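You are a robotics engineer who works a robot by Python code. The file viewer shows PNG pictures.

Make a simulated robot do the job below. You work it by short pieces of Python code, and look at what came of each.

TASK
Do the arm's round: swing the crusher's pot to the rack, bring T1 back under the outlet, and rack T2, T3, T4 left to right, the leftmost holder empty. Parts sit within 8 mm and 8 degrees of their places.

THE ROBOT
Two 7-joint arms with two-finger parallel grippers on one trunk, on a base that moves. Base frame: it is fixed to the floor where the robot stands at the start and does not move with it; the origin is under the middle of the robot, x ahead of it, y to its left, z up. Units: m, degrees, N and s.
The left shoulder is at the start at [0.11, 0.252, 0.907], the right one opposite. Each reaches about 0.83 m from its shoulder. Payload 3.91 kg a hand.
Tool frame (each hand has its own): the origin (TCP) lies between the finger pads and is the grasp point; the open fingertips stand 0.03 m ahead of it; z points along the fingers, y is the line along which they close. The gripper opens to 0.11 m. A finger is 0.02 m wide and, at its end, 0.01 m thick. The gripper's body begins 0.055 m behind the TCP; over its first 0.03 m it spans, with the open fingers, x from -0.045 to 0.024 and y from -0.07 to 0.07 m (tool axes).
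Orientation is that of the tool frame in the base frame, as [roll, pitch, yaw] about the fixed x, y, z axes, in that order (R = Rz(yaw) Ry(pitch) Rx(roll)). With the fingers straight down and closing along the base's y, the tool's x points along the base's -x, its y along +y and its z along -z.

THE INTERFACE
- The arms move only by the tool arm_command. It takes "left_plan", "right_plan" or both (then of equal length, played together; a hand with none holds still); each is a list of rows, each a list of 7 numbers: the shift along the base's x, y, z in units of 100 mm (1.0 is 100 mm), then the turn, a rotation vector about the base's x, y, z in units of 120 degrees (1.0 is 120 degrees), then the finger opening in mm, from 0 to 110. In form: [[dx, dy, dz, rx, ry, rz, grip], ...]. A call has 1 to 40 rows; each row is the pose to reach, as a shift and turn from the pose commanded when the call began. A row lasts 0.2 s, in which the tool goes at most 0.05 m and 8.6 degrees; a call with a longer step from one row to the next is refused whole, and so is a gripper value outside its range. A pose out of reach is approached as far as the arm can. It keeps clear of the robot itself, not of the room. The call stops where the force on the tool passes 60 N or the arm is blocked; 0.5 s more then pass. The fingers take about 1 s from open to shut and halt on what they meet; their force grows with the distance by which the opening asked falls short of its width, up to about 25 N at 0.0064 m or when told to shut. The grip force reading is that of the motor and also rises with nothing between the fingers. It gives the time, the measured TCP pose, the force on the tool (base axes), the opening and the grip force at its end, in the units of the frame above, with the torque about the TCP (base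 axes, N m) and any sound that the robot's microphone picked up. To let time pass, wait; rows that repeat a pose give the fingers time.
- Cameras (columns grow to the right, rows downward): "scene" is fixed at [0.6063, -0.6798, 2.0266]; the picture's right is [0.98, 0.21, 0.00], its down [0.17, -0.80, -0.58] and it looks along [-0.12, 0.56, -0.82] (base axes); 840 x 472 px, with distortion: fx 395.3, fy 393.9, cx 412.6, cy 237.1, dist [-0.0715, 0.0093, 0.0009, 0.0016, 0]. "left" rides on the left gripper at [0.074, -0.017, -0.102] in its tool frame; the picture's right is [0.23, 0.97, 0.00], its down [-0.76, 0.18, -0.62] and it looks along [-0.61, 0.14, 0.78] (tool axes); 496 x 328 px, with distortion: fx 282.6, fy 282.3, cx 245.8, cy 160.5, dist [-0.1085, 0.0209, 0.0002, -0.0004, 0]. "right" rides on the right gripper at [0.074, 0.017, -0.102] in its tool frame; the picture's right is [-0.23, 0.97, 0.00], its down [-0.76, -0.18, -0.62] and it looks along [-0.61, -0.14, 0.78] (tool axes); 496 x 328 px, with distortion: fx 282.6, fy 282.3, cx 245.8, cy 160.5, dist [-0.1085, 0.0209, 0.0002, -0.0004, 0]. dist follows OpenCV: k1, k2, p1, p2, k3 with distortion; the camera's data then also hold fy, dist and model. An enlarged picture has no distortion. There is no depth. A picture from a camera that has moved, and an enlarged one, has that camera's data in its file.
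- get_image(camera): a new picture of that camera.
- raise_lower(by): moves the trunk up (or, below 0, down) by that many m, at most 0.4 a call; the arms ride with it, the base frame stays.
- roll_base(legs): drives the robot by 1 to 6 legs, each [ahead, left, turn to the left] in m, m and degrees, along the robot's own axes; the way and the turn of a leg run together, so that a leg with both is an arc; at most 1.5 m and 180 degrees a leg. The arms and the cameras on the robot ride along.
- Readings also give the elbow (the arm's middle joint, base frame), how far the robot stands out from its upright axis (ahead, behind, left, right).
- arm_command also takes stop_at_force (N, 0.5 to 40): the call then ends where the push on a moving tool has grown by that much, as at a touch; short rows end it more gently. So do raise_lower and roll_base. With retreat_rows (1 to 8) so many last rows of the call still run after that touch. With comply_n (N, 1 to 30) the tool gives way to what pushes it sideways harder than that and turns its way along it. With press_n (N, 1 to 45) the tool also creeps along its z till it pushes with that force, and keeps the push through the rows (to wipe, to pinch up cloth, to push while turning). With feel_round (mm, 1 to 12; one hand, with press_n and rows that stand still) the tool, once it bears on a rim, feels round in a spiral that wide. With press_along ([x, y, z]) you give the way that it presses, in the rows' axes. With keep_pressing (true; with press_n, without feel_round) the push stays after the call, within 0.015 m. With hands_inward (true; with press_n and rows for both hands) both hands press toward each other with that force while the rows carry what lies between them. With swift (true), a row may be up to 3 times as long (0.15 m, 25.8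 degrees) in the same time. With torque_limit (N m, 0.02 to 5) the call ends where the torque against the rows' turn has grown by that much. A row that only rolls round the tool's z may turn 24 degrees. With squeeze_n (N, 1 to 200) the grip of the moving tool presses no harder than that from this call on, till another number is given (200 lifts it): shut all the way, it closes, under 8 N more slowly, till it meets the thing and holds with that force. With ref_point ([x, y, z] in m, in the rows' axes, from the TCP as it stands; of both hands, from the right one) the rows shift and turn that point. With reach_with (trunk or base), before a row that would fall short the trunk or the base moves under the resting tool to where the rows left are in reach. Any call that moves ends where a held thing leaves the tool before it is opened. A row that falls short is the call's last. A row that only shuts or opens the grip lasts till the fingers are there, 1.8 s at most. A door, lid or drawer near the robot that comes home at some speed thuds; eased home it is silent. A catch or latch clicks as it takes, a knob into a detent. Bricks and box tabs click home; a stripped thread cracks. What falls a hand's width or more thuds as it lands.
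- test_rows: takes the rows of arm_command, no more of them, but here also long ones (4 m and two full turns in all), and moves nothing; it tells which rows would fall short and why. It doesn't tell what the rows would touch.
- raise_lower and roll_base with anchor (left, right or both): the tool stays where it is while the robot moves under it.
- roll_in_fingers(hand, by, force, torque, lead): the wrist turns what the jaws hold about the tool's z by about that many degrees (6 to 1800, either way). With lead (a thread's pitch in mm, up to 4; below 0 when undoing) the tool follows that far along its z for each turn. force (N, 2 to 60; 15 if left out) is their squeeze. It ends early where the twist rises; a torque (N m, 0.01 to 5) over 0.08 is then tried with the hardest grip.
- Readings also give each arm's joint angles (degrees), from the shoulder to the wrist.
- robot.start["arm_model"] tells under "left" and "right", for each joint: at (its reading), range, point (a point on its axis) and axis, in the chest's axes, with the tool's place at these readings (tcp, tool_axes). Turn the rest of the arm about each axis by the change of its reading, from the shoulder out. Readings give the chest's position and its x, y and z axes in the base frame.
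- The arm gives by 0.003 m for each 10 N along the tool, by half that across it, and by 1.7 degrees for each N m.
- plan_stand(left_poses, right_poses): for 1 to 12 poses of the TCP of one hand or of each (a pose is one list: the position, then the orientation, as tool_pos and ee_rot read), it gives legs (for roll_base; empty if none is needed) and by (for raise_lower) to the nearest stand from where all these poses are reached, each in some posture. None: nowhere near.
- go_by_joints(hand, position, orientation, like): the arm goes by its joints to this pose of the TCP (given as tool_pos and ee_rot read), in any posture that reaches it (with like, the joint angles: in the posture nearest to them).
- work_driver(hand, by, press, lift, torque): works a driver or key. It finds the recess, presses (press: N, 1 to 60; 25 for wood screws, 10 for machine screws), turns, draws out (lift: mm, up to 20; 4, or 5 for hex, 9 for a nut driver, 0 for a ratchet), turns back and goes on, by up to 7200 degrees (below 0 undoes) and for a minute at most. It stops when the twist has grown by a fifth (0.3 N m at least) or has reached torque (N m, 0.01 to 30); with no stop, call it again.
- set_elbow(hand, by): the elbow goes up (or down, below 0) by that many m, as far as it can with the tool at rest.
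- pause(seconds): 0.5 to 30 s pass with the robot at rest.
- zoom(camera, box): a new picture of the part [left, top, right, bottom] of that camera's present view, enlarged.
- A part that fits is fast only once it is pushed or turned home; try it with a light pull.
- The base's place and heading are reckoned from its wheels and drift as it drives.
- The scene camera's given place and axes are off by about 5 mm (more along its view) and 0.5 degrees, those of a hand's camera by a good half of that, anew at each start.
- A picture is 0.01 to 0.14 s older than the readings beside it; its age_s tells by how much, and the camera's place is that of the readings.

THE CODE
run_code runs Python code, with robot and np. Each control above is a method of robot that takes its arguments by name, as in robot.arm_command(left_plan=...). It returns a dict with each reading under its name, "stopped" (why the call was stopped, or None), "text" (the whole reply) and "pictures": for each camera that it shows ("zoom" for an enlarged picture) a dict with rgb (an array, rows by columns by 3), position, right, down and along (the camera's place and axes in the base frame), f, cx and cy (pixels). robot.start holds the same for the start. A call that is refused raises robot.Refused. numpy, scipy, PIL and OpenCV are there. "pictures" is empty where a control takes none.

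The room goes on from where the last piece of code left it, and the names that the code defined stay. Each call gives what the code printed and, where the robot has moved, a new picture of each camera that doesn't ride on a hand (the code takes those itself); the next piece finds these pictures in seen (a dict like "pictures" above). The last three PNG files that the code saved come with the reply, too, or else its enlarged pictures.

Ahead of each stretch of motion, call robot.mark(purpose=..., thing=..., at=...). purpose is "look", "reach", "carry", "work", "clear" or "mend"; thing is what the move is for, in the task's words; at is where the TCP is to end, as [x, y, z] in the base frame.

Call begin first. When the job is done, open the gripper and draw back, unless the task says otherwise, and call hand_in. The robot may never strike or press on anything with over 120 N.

Request:
begin()

```text
The code runs in /workdir/runs/start0.
t: 0.0
left_tool_pos: [0.3802, 0.2054, 0.4504]
left_ee_rot: [180.0, 0.0, 180.0]
left_force: [-0.4, -0.6, 0.2]
left_torque: [0.02, 0.01, -0.02]
left_opening: 0.1099
left_gripper_force: 0.1
left_joint angles: [30.3, -3.9, -5.9, 117.5, -5.1, -107.4, 3.6]
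left_elbow: [0.0776, 0.225, 0.5777]
right_tool_pos: [0.3957, -0.1721, 0.4827]
right_ee_rot: [-180.0, 0.0, -180.0]
right_force: [-1.0, -0.2, 0.3]
right_torque: [0.04, 0.0, -0.05]
right_opening: 0.1101
right_gripper_force: 0.1
right_joint angles: [34.9, -6.6, -10.3, 118.8, -8.2, -113.9, 6.3]
right_elbow: [0.1045, -0.2067, 0.577]
trunk travel left (down, up): [-0.169, 0.345]
robot x, y, heading: [0.0004, -0.0024, 0.1]
stands out: [0.441, 0.324, 0.311, 0.313]
chest position: [0.0944, -0.0008, 0.9205]
chest axes: [[0.7571, 0.0, -0.6533], [0.0, 1.0, 0.0], [0.6533, 0.0, 0.7571]]
at 0 s; pictures: scene
```

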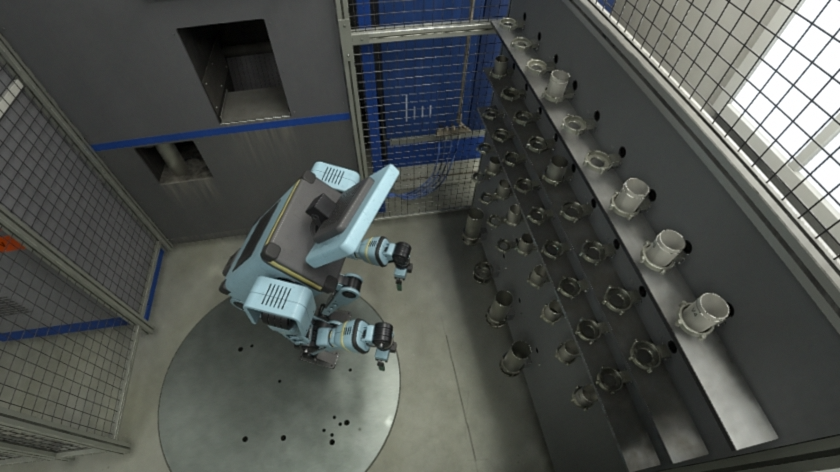

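```python
import numpy as np, cv2
from PIL import Image
print(robot.start.keys())
print(robot.start['text'] if 'text' in robot.start else '')
s=robot.get_image(camera='scene')
P=s['pictures']['scene']
print({k:v for k,v in P.items() if k!='rgb'})
Image.fromarray(P['rgb']).resize((1680,944),Image.LANCZOS).save('s.png')
print(robot.start['arm_model'])
```

```text
dict_keys(['stopped', 'text', 't', 'left_tool_pos', 'left_ee_rot', 'left_force', 'left_torque', 'left_opening', 'left_gripper_force', 'left_joint angles', 'left_elbow', 'right_tool_pos', 'right_ee_rot', 'right_force', 'right_torque', 'right_opening', 'right_gripper_force', 'right_joint angles', 'right_elbow', 'trunk travel left (down, up)', 'robot x, y, heading', 'stands out', 'chest position', 'chest axes', 'pictures', 'arm_model'])
t: 0.0
left_tool_pos: [0.3802, 0.2054, 0.4504]
left_ee_rot: [180.0, 0.0, 180.0]
left_force: [-0.4, -0.6, 0.2]
left_torque: [0.02, 0.01, -0.02]
left_opening: 0.1099
left_gripper_force: 0.1
left_joint angles: [30.3, -3.9, -5.9, 117.5, -5.1, -107.4, 3.6]
left_elbow: [0.0776, 0.225, 0.5777]
right_tool_pos: [0.3957, -0.1721, 0.4827]
right_ee_rot: [-180.0, 0.0, -180.0]
right_force: [-1.0, -0.2, 0.3]
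right_torque: [0.04, 0.0, -0.05]
right_opening: 0.1101
right_gripper_force: 0.1
right_joint angles: [34.9, -6.6, -10.3, 118.8, -8.2, -113.9, 6.3]
right_elbow: [0.1045, -0.2067, 0.577]
trunk travel left (down, up): [-0.169, 0.345]
robot x, y, heading: [0.0004, -0.0024, 0.1]
stands out: [0.441, 0.324, 0.311, 0.313]
chest position: [0.0944, -0.0008, 0.9205]
chest axes: [[0.7571, 0.0, -0.6533], [0.0, 1.0, 0.0], [0.6533, 0.0, 0.7571]]
{'position': array([ 0.6063, -0.6798,  2.0266]), 'right': array([0.9787, 0.2054, 0.    ]), 'down': array([ 0.1677, -0.7991, -0.5773]), 'along': array([-0.1186,  0.565 , -0.8165]), 'f': 395.3, 'cx': 412.6, 'cy': 237.1, 'fy': 393.9, 'dist': array([-0.0715,  0.0093,  0.0009,  0.0016,  0.    ]), 'model': 'radial', 'age_s': 0.035}
{'left': {'at': [30.34, -3.89, -5.89, 117.53, -5.12, -107.44, 3.57], 'range': [[-66.0, 170.0], [-23.0, 147.0], [-147.0, 147.0], [2.0, 144.0], [-164.0, 164.0], [-115.0, 115.0], [-172.0, 172.0]], 'point': [[0.02, 0.182, 0.0], [0.02, 0.252, 0.0], [0.0703, 0.2452, -0.086], [0.2134, 0.2263, -0.2713], [0.2903, 0.2173, -0.2037], [0.4, 0.2049, -0.0264], [0.4359, 0.2049, -0.068]], 'axis': [[0.0, -1.0, 0.0], [0.863, 0.0, 0.5051], [-0.504, 0.0679, 0.861], [-0.1227, -0.9924, 0.0065], [-0.5251, 0.0594, -0.8489], [-0.0471, -0.9981, -0.0407], [-0.6533, -0.0001, 0.7571]], 'slides': [False, False, False, False, False, False, False], 'tcp': [0.5241, 0.2049, -0.1702], 'tool_axes': [[-0.7571, 0.0, -0.6533], [0.0, 1.0, 0.0001], [0.6533, 0.0001, -0.7571]]}, 'right': {'at': [34.9, -6.64, -10.27, 118.77, -8.25, -113.86, 6.26], 'range': [[-66.0, 170.0], [-23.0, 147.0], [-147.0, 147.0], [2.0, 144.0], [-164.0, 164.0], [-115.0, 115.0], [-172.0, 172.0]], 'point': [[0.02, -0.182, 0.0], [0.02, -0.252, 0.0], [0.0767, -0.2405, -0.0813], [0.233, -0.2082, -0.2537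], [0.301, -0.1929, -0.1783], [0.3895, -0.1721, 0.0098], [0.4255, -0.172, -0.0318]], 'axis': [[0.0, -1.0, 0.0], [-0.8202, 0.0, -0.5721], [0.5682, 0.1155, -0.8147], [0.2112, -0.9774, 0.0087], [0.4236, 0.0995, 0.9004], [0.0826, -0.994, 0.071], [0.6537, 0.0003, -0.7568]], 'slides': [False, False, False, False, False, False, False], 'tcp': [0.5137, -0.172, -0.134], 'tool_axes': [[-0.7568, 0.0, -0.6537], [-0.0002, 1.0, 0.0002], [0.6537, 0.0003, -0.7568]]}}
at 0 s; pictures: s.png
```

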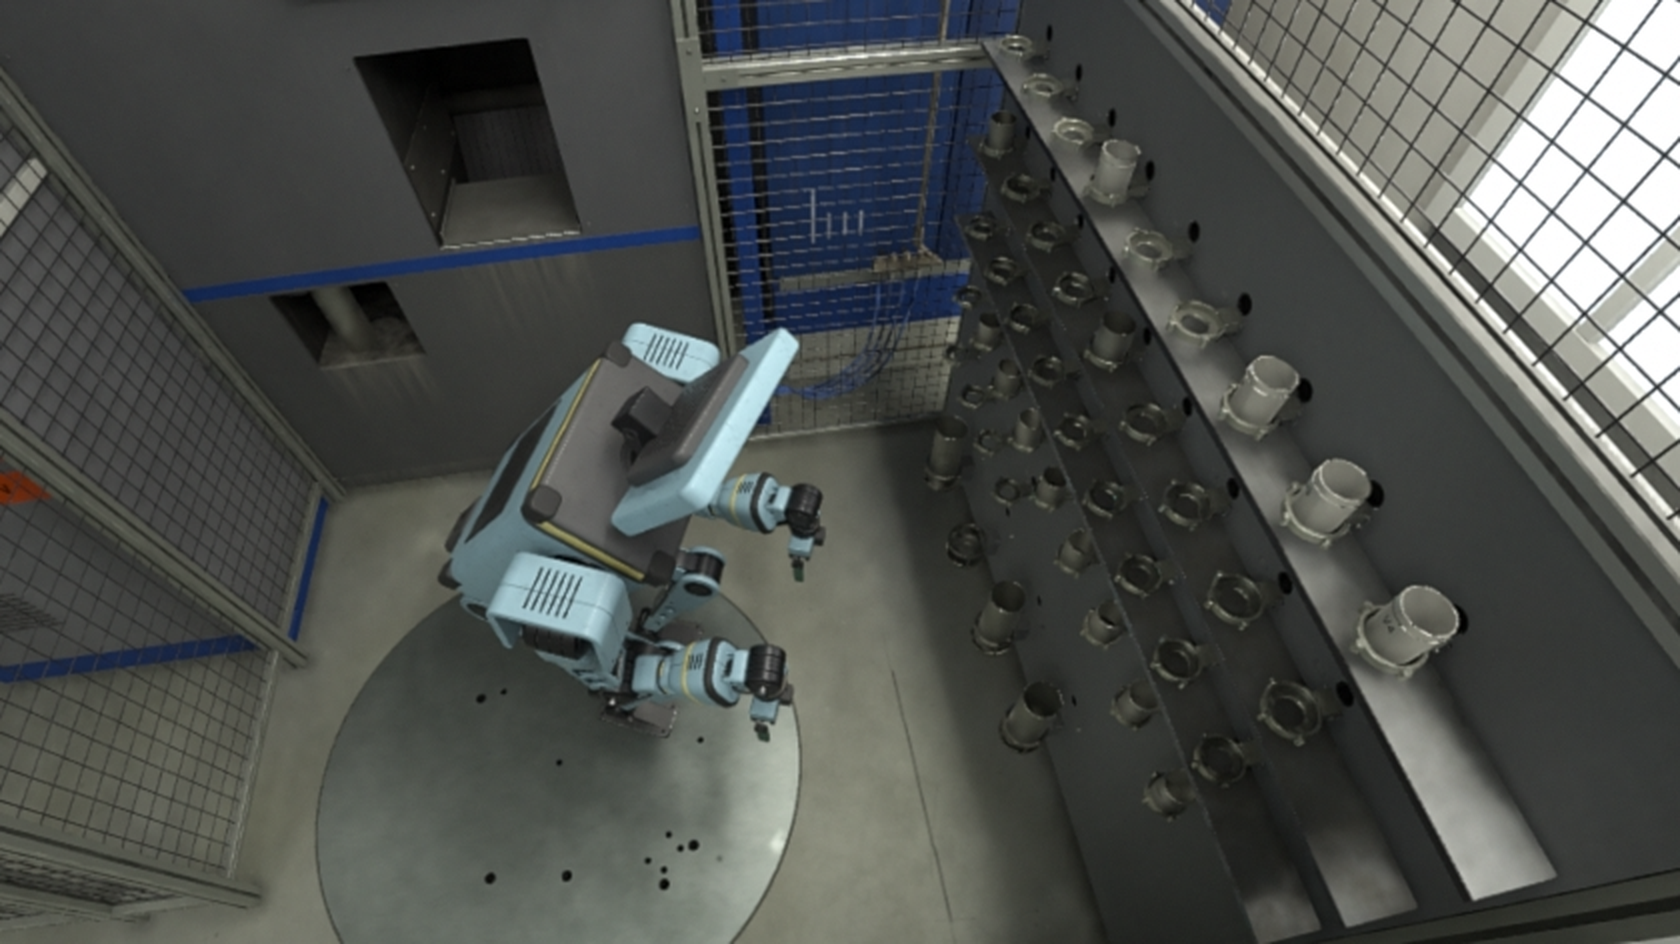

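```python
def zoom(cam,box,name,scale=1):
    z=robot.zoom(camera=cam,box=box)['pictures']['zoom']
    im=Image.fromarray(z['rgb'])
    if scale!=1: im=im.resize((int(im.width*scale),int(im.height*scale)),Image.LANCZOS)
    im.save(name)
    return z
z1=zoom('scene',[590,160,770,350],'z1.png')
print(z1['rgb'].shape,{k:v for k,v in z1.items() if k!='rgb'})
z2=zoom('scene',[470,0,650,190],'z2.png')
z3=zoom('scene',[120,120,240,200],'z3.png')
print(z3['rgb'].shape)
```

```text
(475, 840, 3) {'position': array([ 0.6063, -0.6798,  2.0266]), 'right': array([0.9787, 0.2054, 0.    ]), 'down': array([ 0.1677, -0.7991, -0.5773]), 'along': array([-0.1186,  0.565 , -0.8165]), 'f': 926.6, 'cx': -234.9, 'cy': 193.1, 'age_s': 0.035}
(475, 840, 3)
at 0 s; pictures: z1.png, z2.png, z3.png
```

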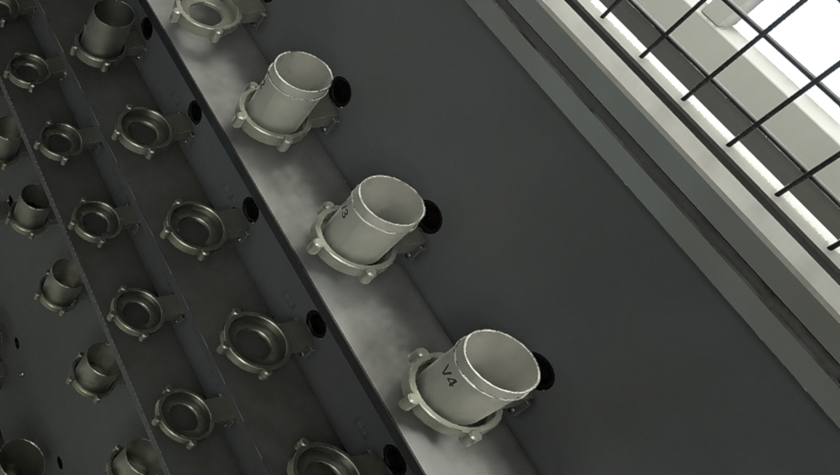

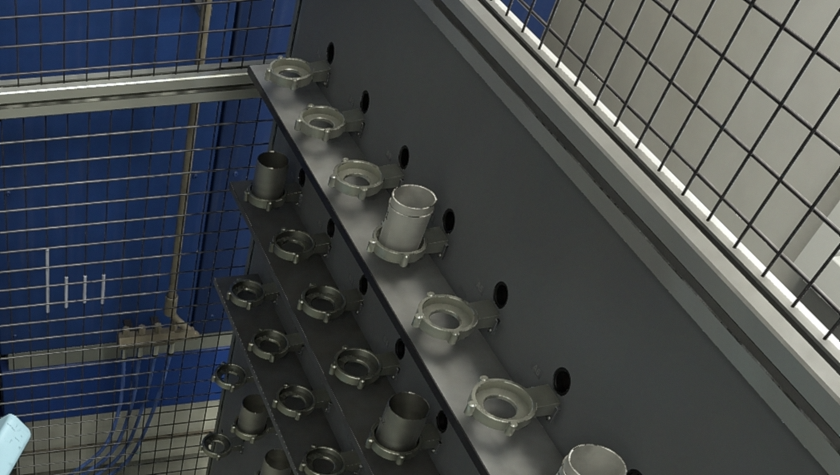

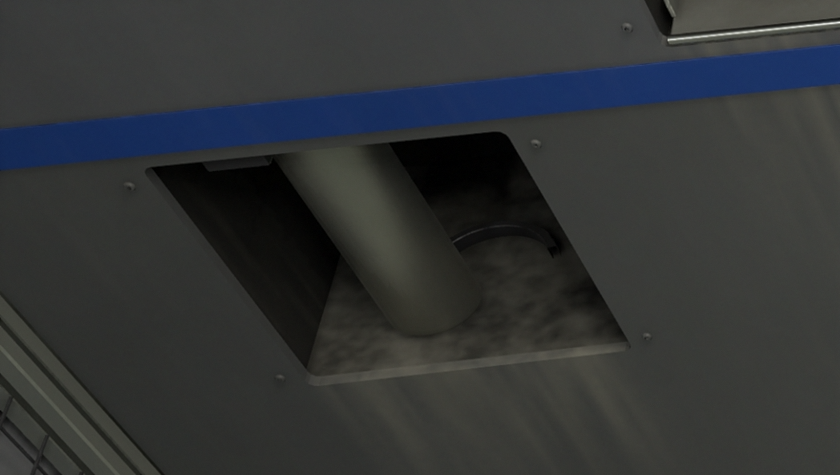

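```python
def zoomb(cam,box,name,g=0.6):
    z=robot.zoom(camera=cam,box=box)['pictures']['zoom']
    a=(255*(z['rgb']/255.)**g).astype(np.uint8)
    Image.fromarray(a).save(name)
    return z
z1=zoomb('scene',[440,195,540,295],'z1.png')
z2=zoomb('scene',[465,280,565,385],'z2.png')
z3=zoomb('scene',[400,180,620,400],'z3.png')
```

```text
at 0 s; pictures: z1.png, z2.png, z3.png
```

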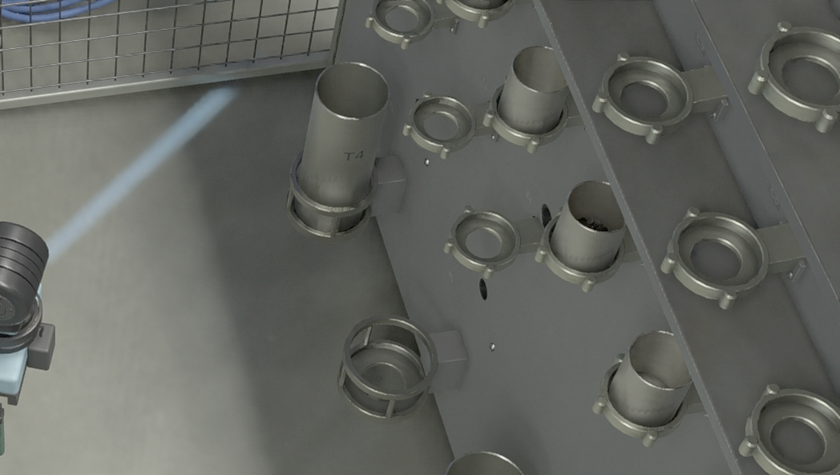

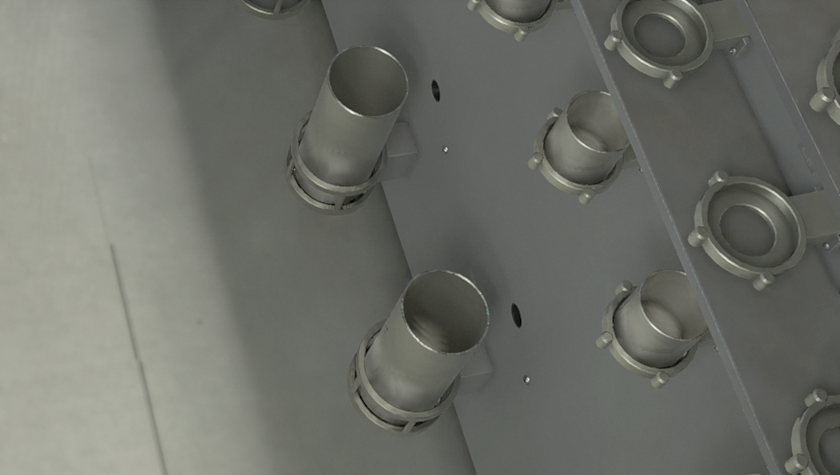

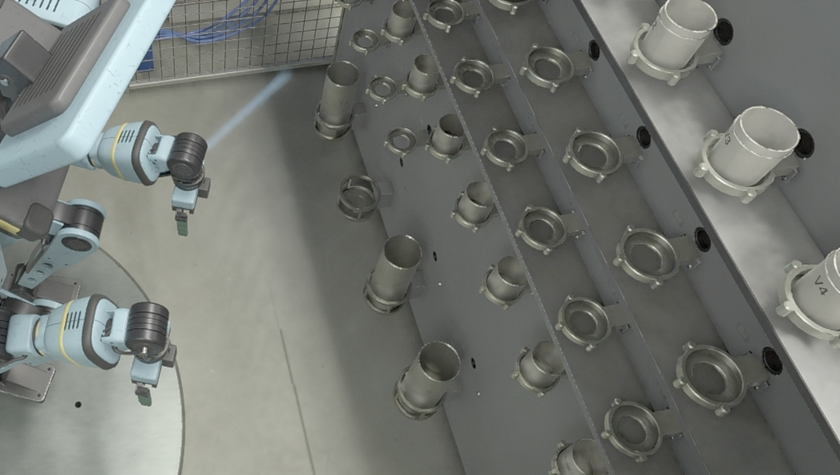

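```python
z1=zoomb('scene',[480,283,530,333],'z1.png')
z2=zoomb('scene',[492,333,542,383],'z2.png')
l=robot.get_image(camera='left')['pictures']['left']; r=robot.get_image(camera='right')['pictures']['right']
Image.fromarray(np.hstack([l['rgb'],r['rgb']])).resize((1984,656),Image.LANCZOS).save('z3.png')
print({k:v for k,v in l.items() if k!='rgb'})
print({k:v for k,v in r.items() if k!='rgb'})
```

```text
{'position': array([0.3067, 0.1869, 0.5532]), 'right': array([-0.2261,  0.9742,  0.001 ]), 'down': array([0.7615, 0.1761, 0.6237]), 'along': array([ 0.6074,  0.1417, -0.7816]), 'f': 282.6, 'cx': 245.8, 'cy': 160.5, 'fy': 282.3, 'dist': array([-0.1085,  0.0209,  0.0002, -0.0004,  0.    ]), 'model': 'radial', 'age_s': 0.032}
{'position': array([ 0.3222, -0.1547,  0.5864]), 'right': array([ 2.281e-01,  9.736e-01, -4.000e-04]), 'down': array([ 0.7608, -0.178 ,  0.624 ]), 'along': array([ 0.6075, -0.1427, -0.7814]), 'f': 282.6, 'cx': 245.8, 'cy': 160.5, 'fy': 282.3, 'dist': array([-0.1085,  0.0209,  0.0002, -0.0004,  0.    ]), 'model': 'radial', 'age_s': 0.023}
at 0 s; pictures: z1.png, z2.png, z3.png
```

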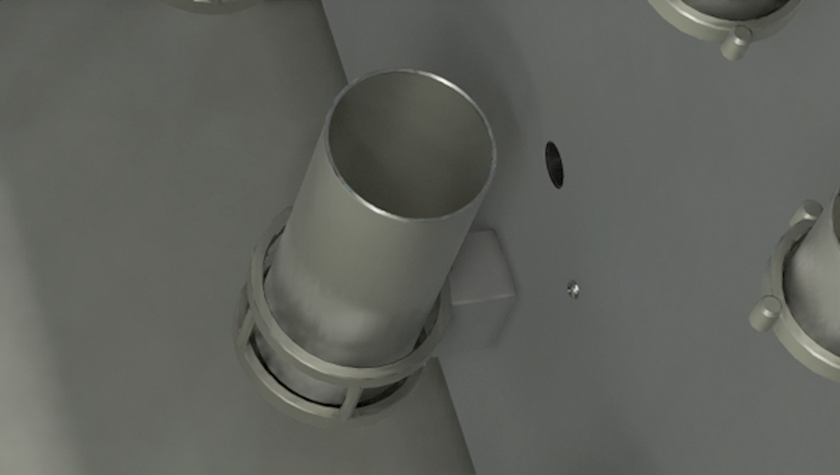

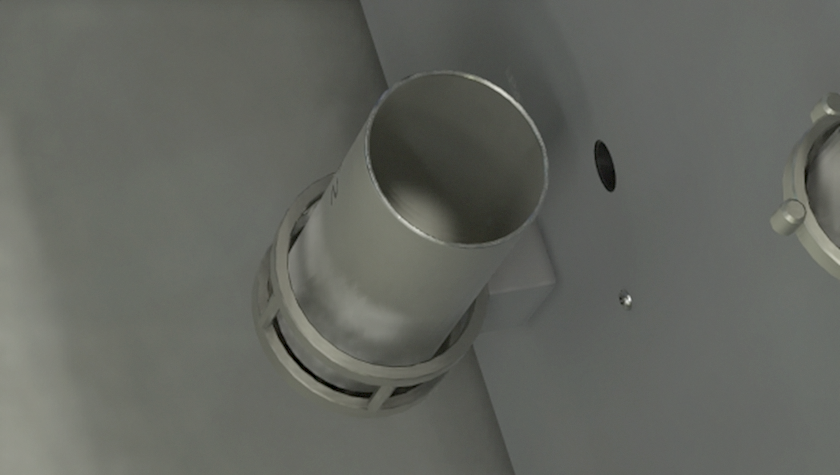

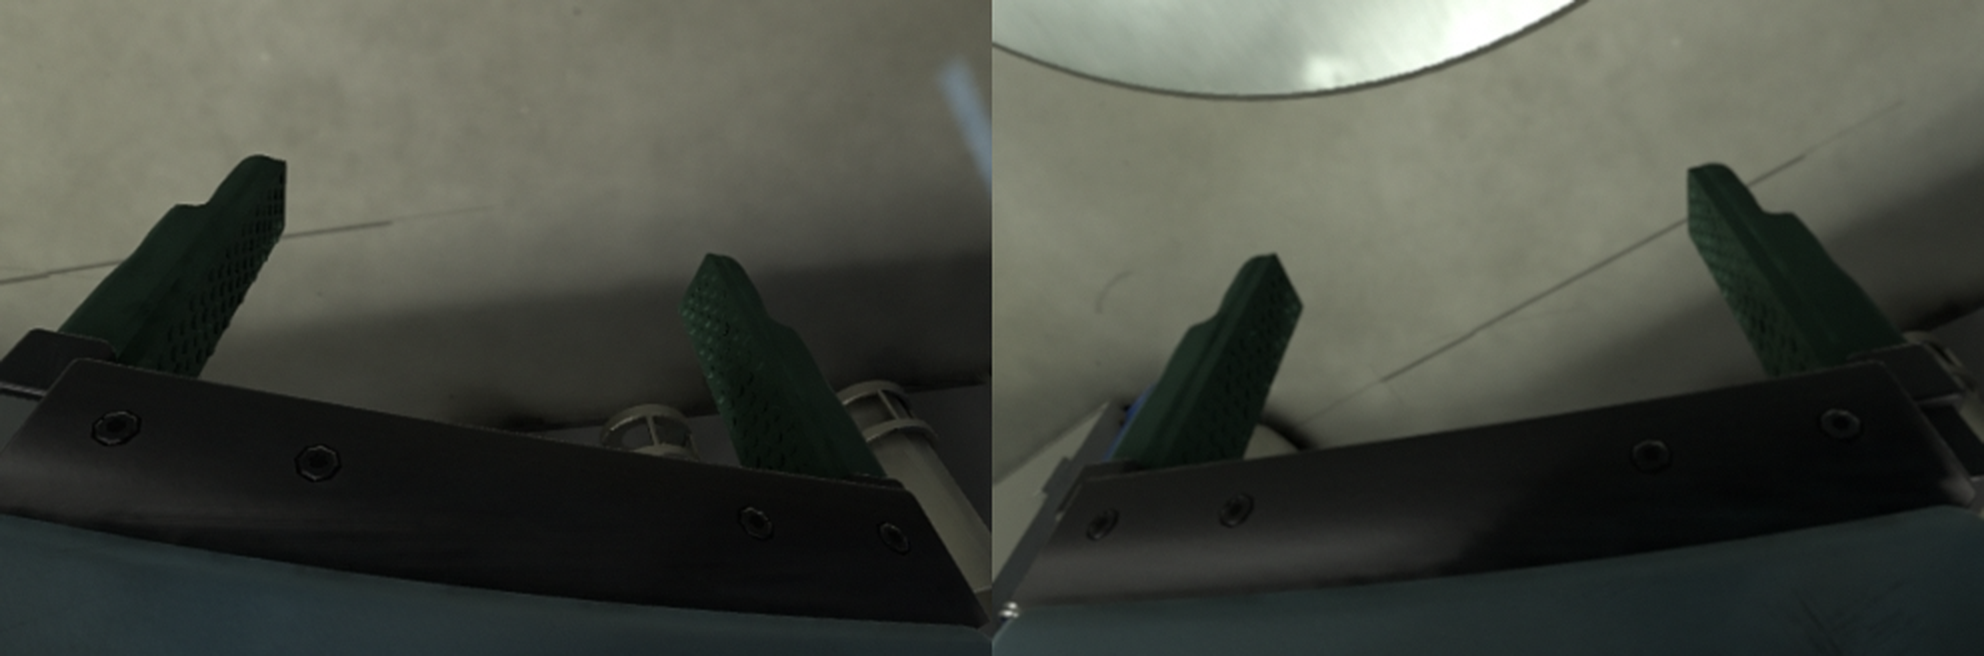

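```python
from scipy.spatial.transform import Rotation as Rot
from scipy.optimize import least_squares
def camR(P): return np.array([P['right'],P['down'],P['along']]).T
def Kof(P): return np.array([[P['f'],0,P['cx']],[0,P.get('fy',P['f']),P['cy']],[0,0,1.]])
def Dof(P): 
    d=P.get('dist',None)
    return np.zeros(5) if d is None else np.array(d,float)
def ray(P,u,v):
    p=cv2.undistortPoints(np.array([[[u,v]]],float),Kof(P),Dof(P))[0,0]
    d=camR(P)@np.array([p[0],p[1],1.]); return np.array(P['position']),d/np.linalg.norm(d)
def onz(P,u,v,z):
    o,d=ray(P,u,v); return o+d*(z-o[2])/d[2]
def onplane(P,u,v,p0,n):
    o,d=ray(P,u,v); return o+d*(np.dot(np.array(p0)-o,n)/np.dot(d,n))
def proj(P,X):
    X=np.atleast_2d(X); c=(X-np.array(P['position']))@camR(P)
    uv,_=cv2.projectPoints(c.reshape(-1,1,3).astype(float),np.zeros(3),np.zeros(3),Kof(P),Dof(P)); return uv.reshape(-1,2)
def tri(rays):
    A=np.zeros((3,3));b=np.zeros(3)
    for o,d in rays:
        M=np.eye(3)-np.outer(d,d);A+=M;b+=M@o
    X=np.linalg.solve(A,b)
    return X,[float(np.linalg.norm(np.cross(X-o,d))) for o,d in rays]
np.set_printoptions(precision=4,suppress=True)
S0=P
print('rack wall foot'); 
for z,uv in ((z1,(322,0)),(z1,(475,474)),(z2,(360,0)),(z2,(513,474))): print(onz(z,*uv,0))
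print('crusher wall foot')
for uv in ((172,244),(240,236),(385,220),(470,209)): print(uv,onz(P,*uv,0))
print('left fence')
for uv in ((165,250),(148,325),(135,330),(120,445),(60,462)): print(uv,onz(P,*uv,0))
print('disc')
for uv in ((158,410),(400,385),(380,315),(225,300),(172,470),(368,470)): print(uv,onz(P,*uv,0))
zc=zoomb('scene',[125,130,225,195],'z1.png',0.5)
zd=zoomb('scene',[60,100,360,300],'z2.png',0.6)
zl=zoomb('left',[280,170,496,300],'z3.png',0.5)
```

```text
rack wall foot
[0.8475 0.5    0.    ]
[0.9604 0.2091 0.    ]
[0.9607 0.2104 0.    ]
[ 1.059  -0.0429  0.    ]
crusher wall foot
(172, 244) [-1.1822  0.3548  0.    ]
(240, 236) [-0.77    0.5049  0.    ]
(385, 220) [0.1088 0.8192 0.    ]
(470, 209) [0.6369 1.0246 0.    ]
left fence
(165, 250) [-1.2023  0.3035  0.    ]
(148, 325) [-1.0178 -0.1741  0.    ]
(135, 330) [-1.0759 -0.2183  0.    ]
(120, 445) [-0.8104 -0.7603  0.    ]
(60, 462) [-1.0617 -0.9041  0.    ]
disc
(158, 410) [-0.7105 -0.5683  0.    ]
(400, 385) [ 0.4364 -0.1796  0.    ]
(380, 315) [0.2441 0.168  0.    ]
(225, 300) [-0.6523  0.0673  0.    ]
(172, 470) [-0.5033 -0.7921  0.    ]
(368, 470) [ 0.379  -0.5813  0.    ]
at 0 s; pictures: z1.png, z2.png, z3.png
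```

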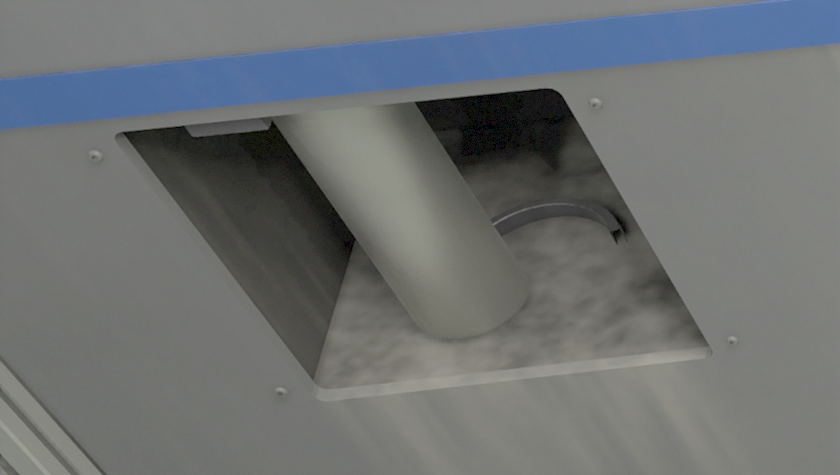

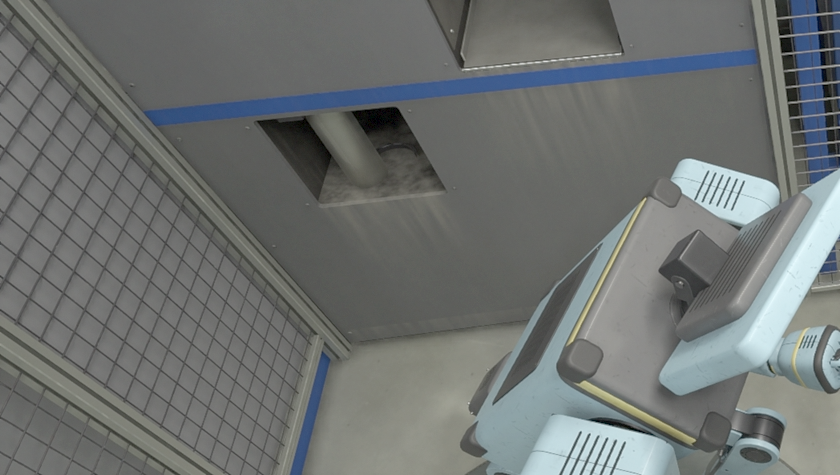

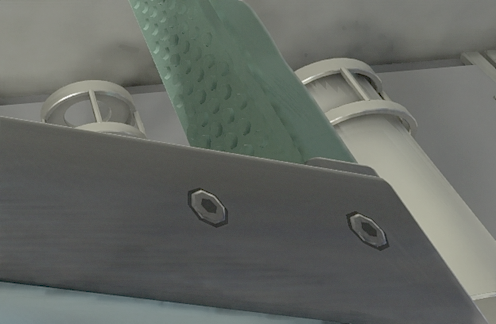

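```python
TH=np.radians(21.25)
RW=Rot.from_euler('z',TH).as_matrix()  # room->base
def toR(X): return np.array(X)@RW
def toB(X): return np.array(X)@RW.T
ex,ey,ez=RW[:,0],RW[:,1],RW[:,2]
print('wall foot',toR(onz(zd,352,344,0)),toR(onz(zd,525,322,0)))
yw=toR(onz(zd,525,322,0))[1]
for n,uv in dict(tl=(115,133),tr=(560,88),bl=(318,401),br=(713,358)).items():
    print(n,toR(onplane(zc,*uv,ey*yw,ey)))
for n,uv in dict(tl=(178,29),tr=(264,19),bl=(220,124),br=(291,117)).items():
    print('upper',n,toR(onplane(P,*uv,ey*yw,ey)))
zh1=zoomb('scene',[448,202,498,252],'z1.png')
zh2=zoomb('scene',[458,248,508,298],'z2.png')
zh3=zoomb('scene',[480,283,530,333],'z4.png')
zh4=zoomb('scene',[492,333,542,383],'z5.png')
zl2=zoomb('left',[285,190,365,240],'z3.png',0.5)
zl1=zoomb('left',[405,180,496,240],'z6.png',0.5)
Image.fromarray(np.hstack([np.array(Image.open('z3.png')),np.array(Image.open('z6.png'))])).save('z3.png')
Image.open('z1.png').save('z1.png');Image.open('z2.png').save('z2.png')
```

```text
wall foot [-0.9656  0.7517  0.    ] [-0.4924  0.7504  0.    ]
tl [-0.7778  0.7504  0.7876]
tr [-0.4884  0.7504  0.7861]
bl [-0.7821  0.7504  0.5245]
br [-0.4939  0.7504  0.5221]
upper tl [-0.3233  0.7504  1.3166]
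upper tr [0.0052 0.7504 1.3165]
upper bl [-0.3311  0.7504  0.8605]
upper br [0.     0.7504 0.8513]
at 0 s; pictures: z3.png, z1.png, z2.png
```

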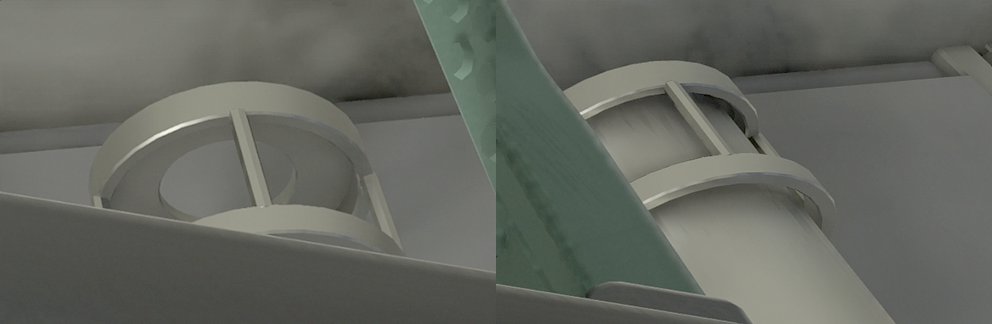

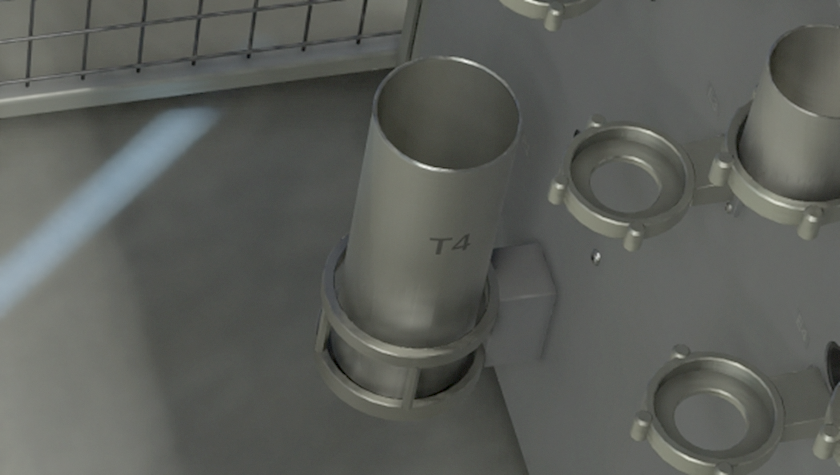

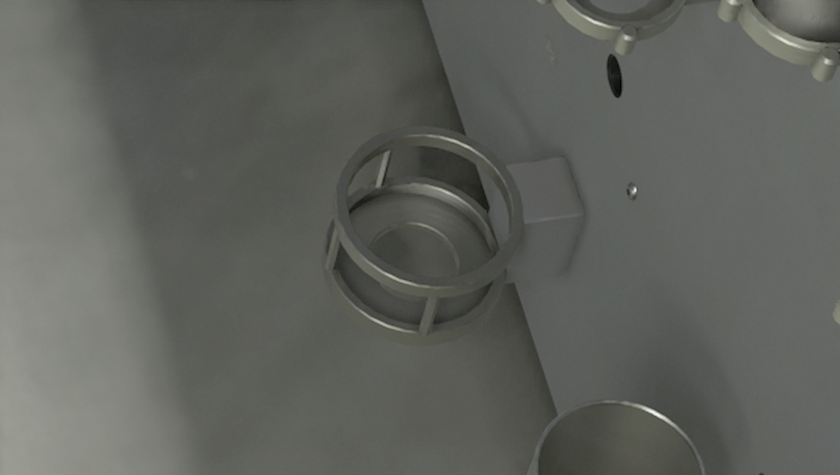

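```python
X,e=tri([ray(zh2,330,267),ray(zl2,238,112)]);print(toR(X),e)
X,e=tri([ray(zh1,320,350),ray(zl1,176,84)]);print(toR(X),e)
xw=toR(onz(zh2,513,285,0))[0];print('wall',xw)
# bracket on the wall
for uv in ((564,157),(582,214),(566,272)): print(toR(onplane(zh2,*uv,ex*xw,ex)))
for uv in ((538,242),(555,291),(543,358)): print(toR(onplane(zh1,*uv,ex*xw,ex)))
def circ(P,pts,z):
    Q=np.array([toR(onz(P,*p,z))[:2] for p in pts])
    A=np.c_[2*Q,np.ones(len(Q))];s=np.linalg.lstsq(A,(Q**2).sum(1),rcond=None)[0]
    r=np.sqrt(s[2]+s[0]**2+s[1]**2); return s[:2],r,np.std(np.linalg.norm(Q-s[:2],axis=1))
for z in (0.2,0.25,0.3):
    print(z,'ring outer',circ(zh2,[(336,200),(425,127),(524,215),(435,290),(360,150),(495,155),(365,262),(500,265)],z))
for z in (0.35,0.4,0.45,0.5):
    print(z,'rim',circ(zh1,[(373,105),(440,56),(522,118),(455,170),(395,70),(500,77),(400,153)],z),
      circ(zh3,[(326,135),(400,69),(497,152),(420,220),(350,85),(465,92),(360,195)],z),
      circ(zh4,[(364,150),(445,70),(549,168),(470,247),(390,88),(515,102),(400,220)],z))
```

```text
[0.8258 0.1586 0.1403] [0.009257280425545134, 0.0092572804255449]
[0.8167 0.4015 0.1551] [0.007704299714790515, 0.007704299714790593]
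wall 0.9687385244894289
[0.9687 0.184  0.1659]
[0.9687 0.1463 0.1637]
[0.9687 0.1416 0.104 ]
[0.9687 0.4455 0.1626]
[0.9687 0.4067 0.1632]
[0.9687 0.3993 0.1013]
0.2 ring outer (array([0.8719, 0.1454]), np.float64(0.053150373357111536), np.float64(0.0006675271648403073))
0.25 ring outer (array([0.8568, 0.118 ]), np.float64(0.05169547427255299), np.float64(0.0006492547689999373))
0.3 ring outer (array([0.8416, 0.0907]), np.float64(0.05024057518799714), np.float64(0.0006309823731595705))
0.35 rim (array([0.877 , 0.4134]), np.float64(0.04219366190682046), np.float64(0.00035056977740616056)) (array([ 0.88  , -0.1018]), np.float64(0.042019073187712426), np.float64(0.0004974391031975223)) (array([ 0.8797, -0.3553]), np.float64(0.04265650379313672), np.float64(0.00036870446224174523))
0.4 rim (array([0.8603, 0.3757]), np.float64(0.040935351579170755), np.float64(0.00034011499458955273)) (array([ 0.8632, -0.1242]), np.float64(0.04076596949012113), np.float64(0.00048260434525892565)) (array([ 0.863 , -0.3701]), np.float64(0.041384390474717966), np.float64(0.00035770886215102563))
0.45 rim (array([0.8437, 0.3379]), np.float64(0.039677041251516734), np.float64(0.0003296602117729105)) (array([ 0.8465, -0.1467]), np.float64(0.039512865792533096), np.float64(0.0004677695873202856)) (array([ 0.8462, -0.385 ]), np.float64(0.040112277156312846), np.float64(0.0003467132620603162))
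0.5 rim (array([0.827 , 0.3001]), np.float64(0.03841873092387134), np.float64(0.00031920542895636547)) (array([ 0.8297, -0.1691]), np.float64(0.0382597620949311), np.float64(0.00045293482938173766)) (array([ 0.8295, -0.3998]), np.float64(0.0388401638378916), np.float64(0.00033571766196964135))
at 0 s; pictures: none, as the robot has not moved
```

```python
zc2=zoomb('scene',[150,148,215,190],'z1.png',0.45)
for z in (0.523,0.535):
    print('pot base',circ(zc,[(418,325),(435,336),(458,339),(485,333),(510,320),(527,300)],z))
    print('ring foot',circ(zc,[(503,236),(525,222),(555,215),(585,218),(605,228),(618,243)],z))
print('small holder bracket',[toR(onplane(zh1,*uv,ex*xw,ex)) for uv in ((720,137),(735,205),(818,367),(835,420))])
za=zoomb('scene',[455,130,605,420],'z2.png',0.55)
zb=zoomb('scene',[465,170,565,300],'z3.png',0.55)
```

```text
pot base (array([-0.6869,  0.8453]), np.float64(0.04283460701653953), np.float64(0.00021541343551222564))
ring foot (array([-0.638,  0.878]), np.float64(0.054129381175197284), np.float64(0.0013172281022356639))
pot base (array([-0.6789,  0.8317]), np.float64(0.04249275061578759), np.float64(0.0002136942540636064))
ring foot (array([-0.6304,  0.8642]), np.float64(0.05369738292158873), np.float64(0.0013067155076448458))
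small holder bracket [array([0.9687, 0.2708, 0.4865]), array([0.9687, 0.2357, 0.4731]), array([0.9687, 0.1133, 0.4984]), array([0.9687, 0.0836, 0.4945])]
at 0 s; pictures: z1.png, z2.png, z3.png
```

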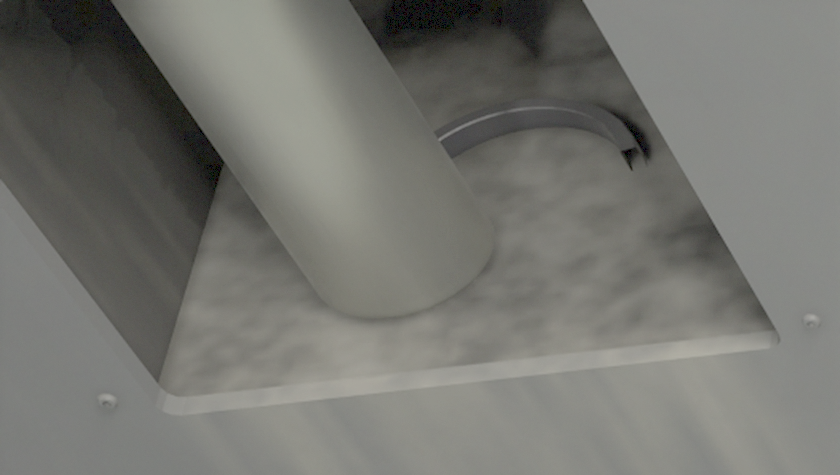

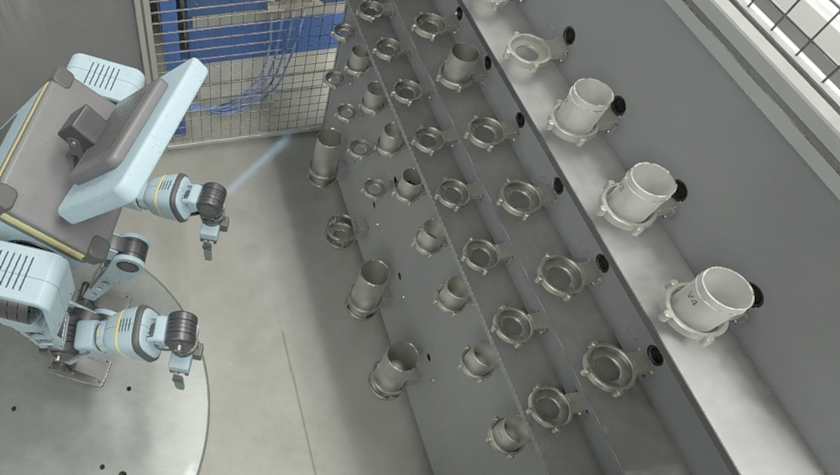

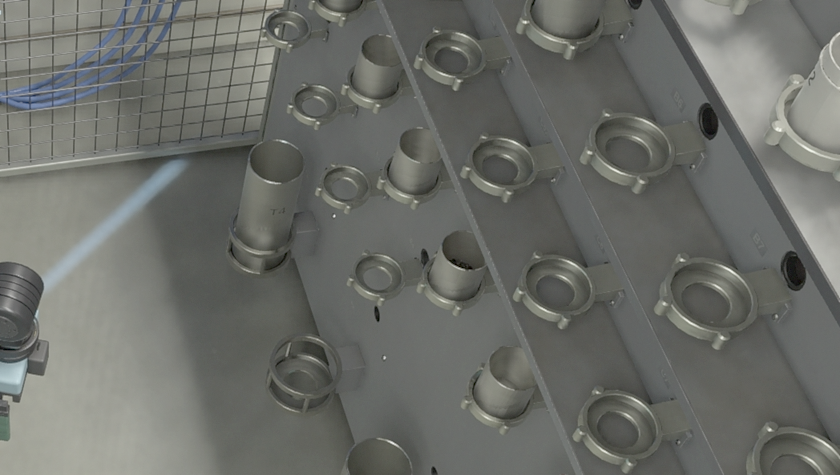

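```python
def toolR(psi,p):
    psi=np.radians(psi);p=np.radians(p)
    z=np.array([np.cos(p)*np.cos(psi),np.cos(p)*np.sin(psi),-np.sin(p)]);y=np.array([-np.sin(psi),np.cos(psi),0]);x=np.cross(y,z)
    return Rot.from_matrix(np.array([x,y,z]).T)
def pose6(X,R): return [float(v) for v in list(X)+list(R.as_euler('xyz',degrees=True))]
T0=21.25
r=robot.plan_stand(left_poses=[pose6(toB([-0.687,0.845,0.665]),toolR(90+T0,10)),pose6(toB([-0.687,0.62,0.665]),toolR(90+T0,10))]);print(r['text'])
r=robot.plan_stand(left_poses=[pose6(toB([0.88,-0.1,0.27]),toolR(T0,10)),pose6(toB([0.7,0.1,0.35]),toolR(T0,10))],right_poses=[pose6(toB([0.88,-0.1,0.27]),toolR(T0,10)),pose6(toB([0.7,-0.3,0.35]),toolR(T0,10))]);print(r['text'])
def stretch(z,name,lo=1,hi=99,scale=1,rot=False):
    a=z['rgb'].astype(float);g=a.mean(2);l,h=np.percentile(g,[lo,hi]);a=np.clip((a-l)/(h-l),0,1)**0.8*255
    im=Image.fromarray(a.astype(np.uint8))
    if scale!=1: im=im.resize((int(im.width*scale),int(im.height*scale)),Image.LANCZOS)
    if rot: im=im.rotate(180)
    im.save(name)
def zm(cam,box): return robot.zoom(camera=cam,box=[int(round(b)) for b in box])['pictures']['zoom']
stretch(zm('scene',[500,345,522,363]),'z1.png')
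stretch(zm('scene',[486,292,512,312]),'z2.png')
stretch(zm('scene',[140,138,195,170]),'z3.png')
```

```text
legs: [[-0.6, -0.075, 0.0]]
by: 0.1
legs: None
by: None
at 0 s; pictures: scene, z1.png, z2.png, z3.png
```

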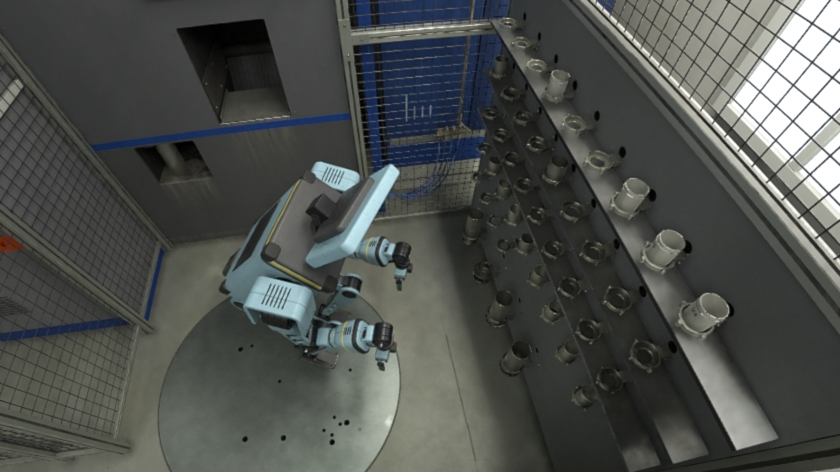

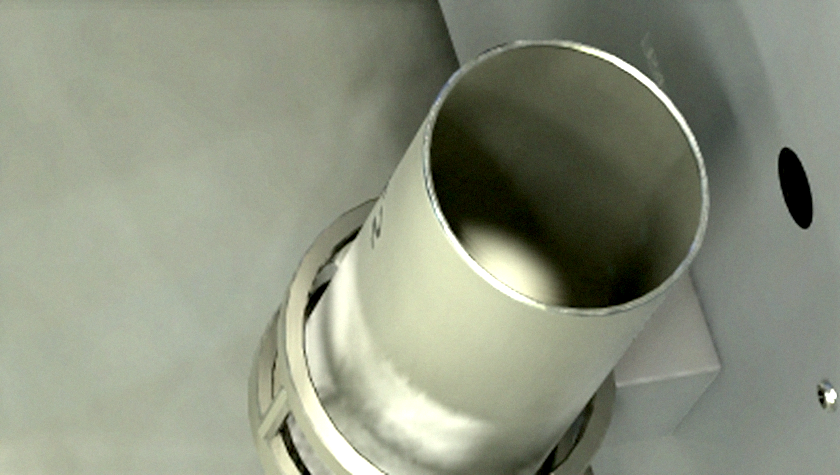

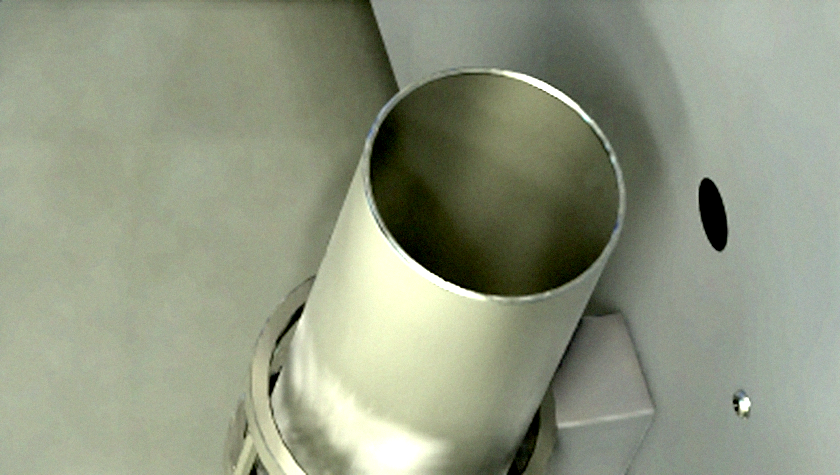

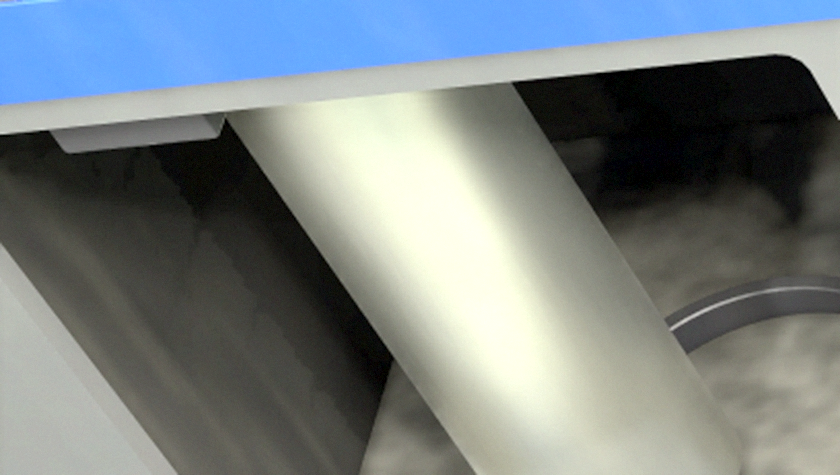

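```python
for p in (10,20,30):
  for z in (0.25,0.29,0.33):
    r=robot.plan_stand(right_poses=[pose6([0.62,-0.2,z],toolR(0,p))]);print(p,z,r['text'].replace('\n',' '))
def cur(st,h): return np.array(st[h+'_tool_pos']),Rot.from_euler('xyz',st[h+'_ee_rot'],degrees=True)
def row(p0,R0,p,R,g): return [float(v) for v in list((np.array(p)-p0)*10)+list(np.degrees((R*R0.inv()).as_rotvec())/120)]+[float(g)]
st=robot.start
p0,R0=cur(st,'right')
print(robot.test_rows(right_plan=[row(p0,R0,[0.5,-0.2,0.35],toolR(0,40),110),row(p0,R0,[0.62,-0.2,0.28],toolR(0,10),110)])['text'])
p0,R0=cur(st,'left')
print(robot.test_rows(left_plan=[row(p0,R0,[0.48,0.24,0.62],toolR(0,35),110),row(p0,R0,[0.56,0.24,0.665],toolR(0,10),110),row(p0,R0,[0.74,0.24,0.665],toolR(0,10),110),row(p0,R0,[0.5,0.24,0.665],toolR(0,10),110)])['text'])
```

```text
10 0.25 legs: [[0.45, 0.075, 0.0], [0.0, 0.0, -15.0]] by: -0.1
10 0.29 legs: [] by: -0.1
10 0.33 legs: [] by: -0.1
20 0.25 legs: [[0.45, 0.075, 0.0]] by: -0.1
20 0.29 legs: [] by: -0.1
20 0.33 legs: [] by: -0.1
30 0.25 legs: [] by: -0.1
30 0.29 legs: [] by: -0.1
30 0.33 legs: [] by: -0.1
right hand would fall short: row 2 (row 2: the arm is stretched; short by 0.027 m and 6.0 degrees; the last pose is in reach with the trunk moved by -0.1 m; with reach_with the robot looks for a place from which the rows are in reach)
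every row is in reach
at 0 s; pictures: scene
```

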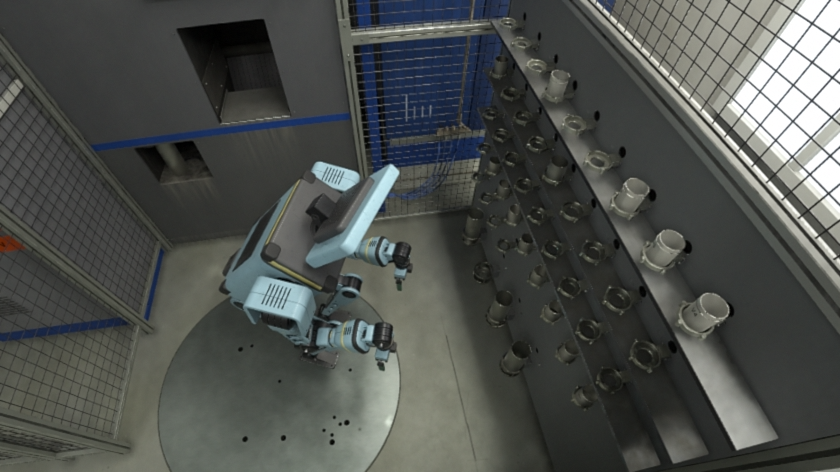

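```python
ST=dict(robot.start)
def upd(r):
    for k,v in r.items():
        if k not in('pictures',): ST[k]=v
    return r
def brief(r,hands=('left','right')):
    print('stopped:',r['stopped'],'t',r['t'])
    b=r['robot x, y, heading'];print('robot room',toR([b[0],b[1],0])[:2],round(b[2]-T0,2),'stands',r['stands out'],'chest',r['chest position'],'trunk',r['trunk travel left (down, up)'])
    for h in hands:
        p,R=cur(r,h);z=R.as_matrix()[:,2];y=R.as_matrix()[:,1]
        print(h,'room',toR(p),'psi %.1f pitch %.1f roll %.1f'%(np.degrees(np.arctan2(-y[0],y[1]))-T0,np.degrees(np.arcsin(-np.clip(z[2],-1,1))),np.degrees(np.arcsin(y[2]))),'F',r[h+'_force'],'T',r[h+'_torque'],'open',r[h+'_opening'],r[h+'_gripper_force'],'q',r[h+'_joint angles'],'elbow',toR(r[h+'_elbow']))
def legs_to(xr,yr,hr,n=2):
    b=ST['robot x, y, heading'];t=toB([xr,yr,0])[:2];d=(t-np.array(b[:2]))/n;dth=np.radians(hr+T0-b[2])/n;L=[]
    for i in range(n):
        a=np.radians(b[2])+dth*(i+.5);k=1 if abs(dth)<1e-6 else dth/2/np.sin(dth/2)
        L.append([float(k*(np.cos(a)*d[0]+np.sin(a)*d[1])),float(k*(-np.sin(a)*d[0]+np.cos(a)*d[1])),float(np.degrees(dth))])
    return L
def mark(purpose,thing,Xr): robot.mark(purpose=purpose,thing=thing,at=[float(v) for v in toB(Xr)])
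L=legs_to(-0.43,0.11,90,2);print(L)
mark('reach',"the crusher's pot",[-0.687,0.84,0.67])
r=upd(robot.roll_base(legs=L));brief(r)
```

```text
[[-0.21515278308601543, 0.08388683805580838, 55.575], [-0.05243619506882209, 0.22489590284254593, 55.575]]
stopped: None t 5.5
robot room [-0.433  0.106] 90.45 stands [0.441, 0.324, 0.31, 0.313] chest [-0.4761, 0.031, 0.9216] trunk [-0.169, 0.345]
left room [-0.6415  0.4852  0.45  ] psi 90.5 pitch 89.9 roll 0.0 F [0.5, 0.0, 0.1] T [-0.03, -0.01, -0.02] open 0.1099 0.0 q [30.3, -3.9, -5.9, 117.5, -5.1, -107.4, 3.6] elbow [-0.6592  0.1821  0.5758]
right room [-0.265   0.5035  0.484 ] psi 90.4 pitch 90.0 roll -0.0 F [0.2, -0.8, 0.5] T [-0.03, 0.01, -0.01] open 0.1101 0.0 q [34.9, -6.6, -10.3, 118.8, -8.3, -113.9, 6.3] elbow [-0.2251  0.2128  0.5764]
at 5 s; pictures: scene
```

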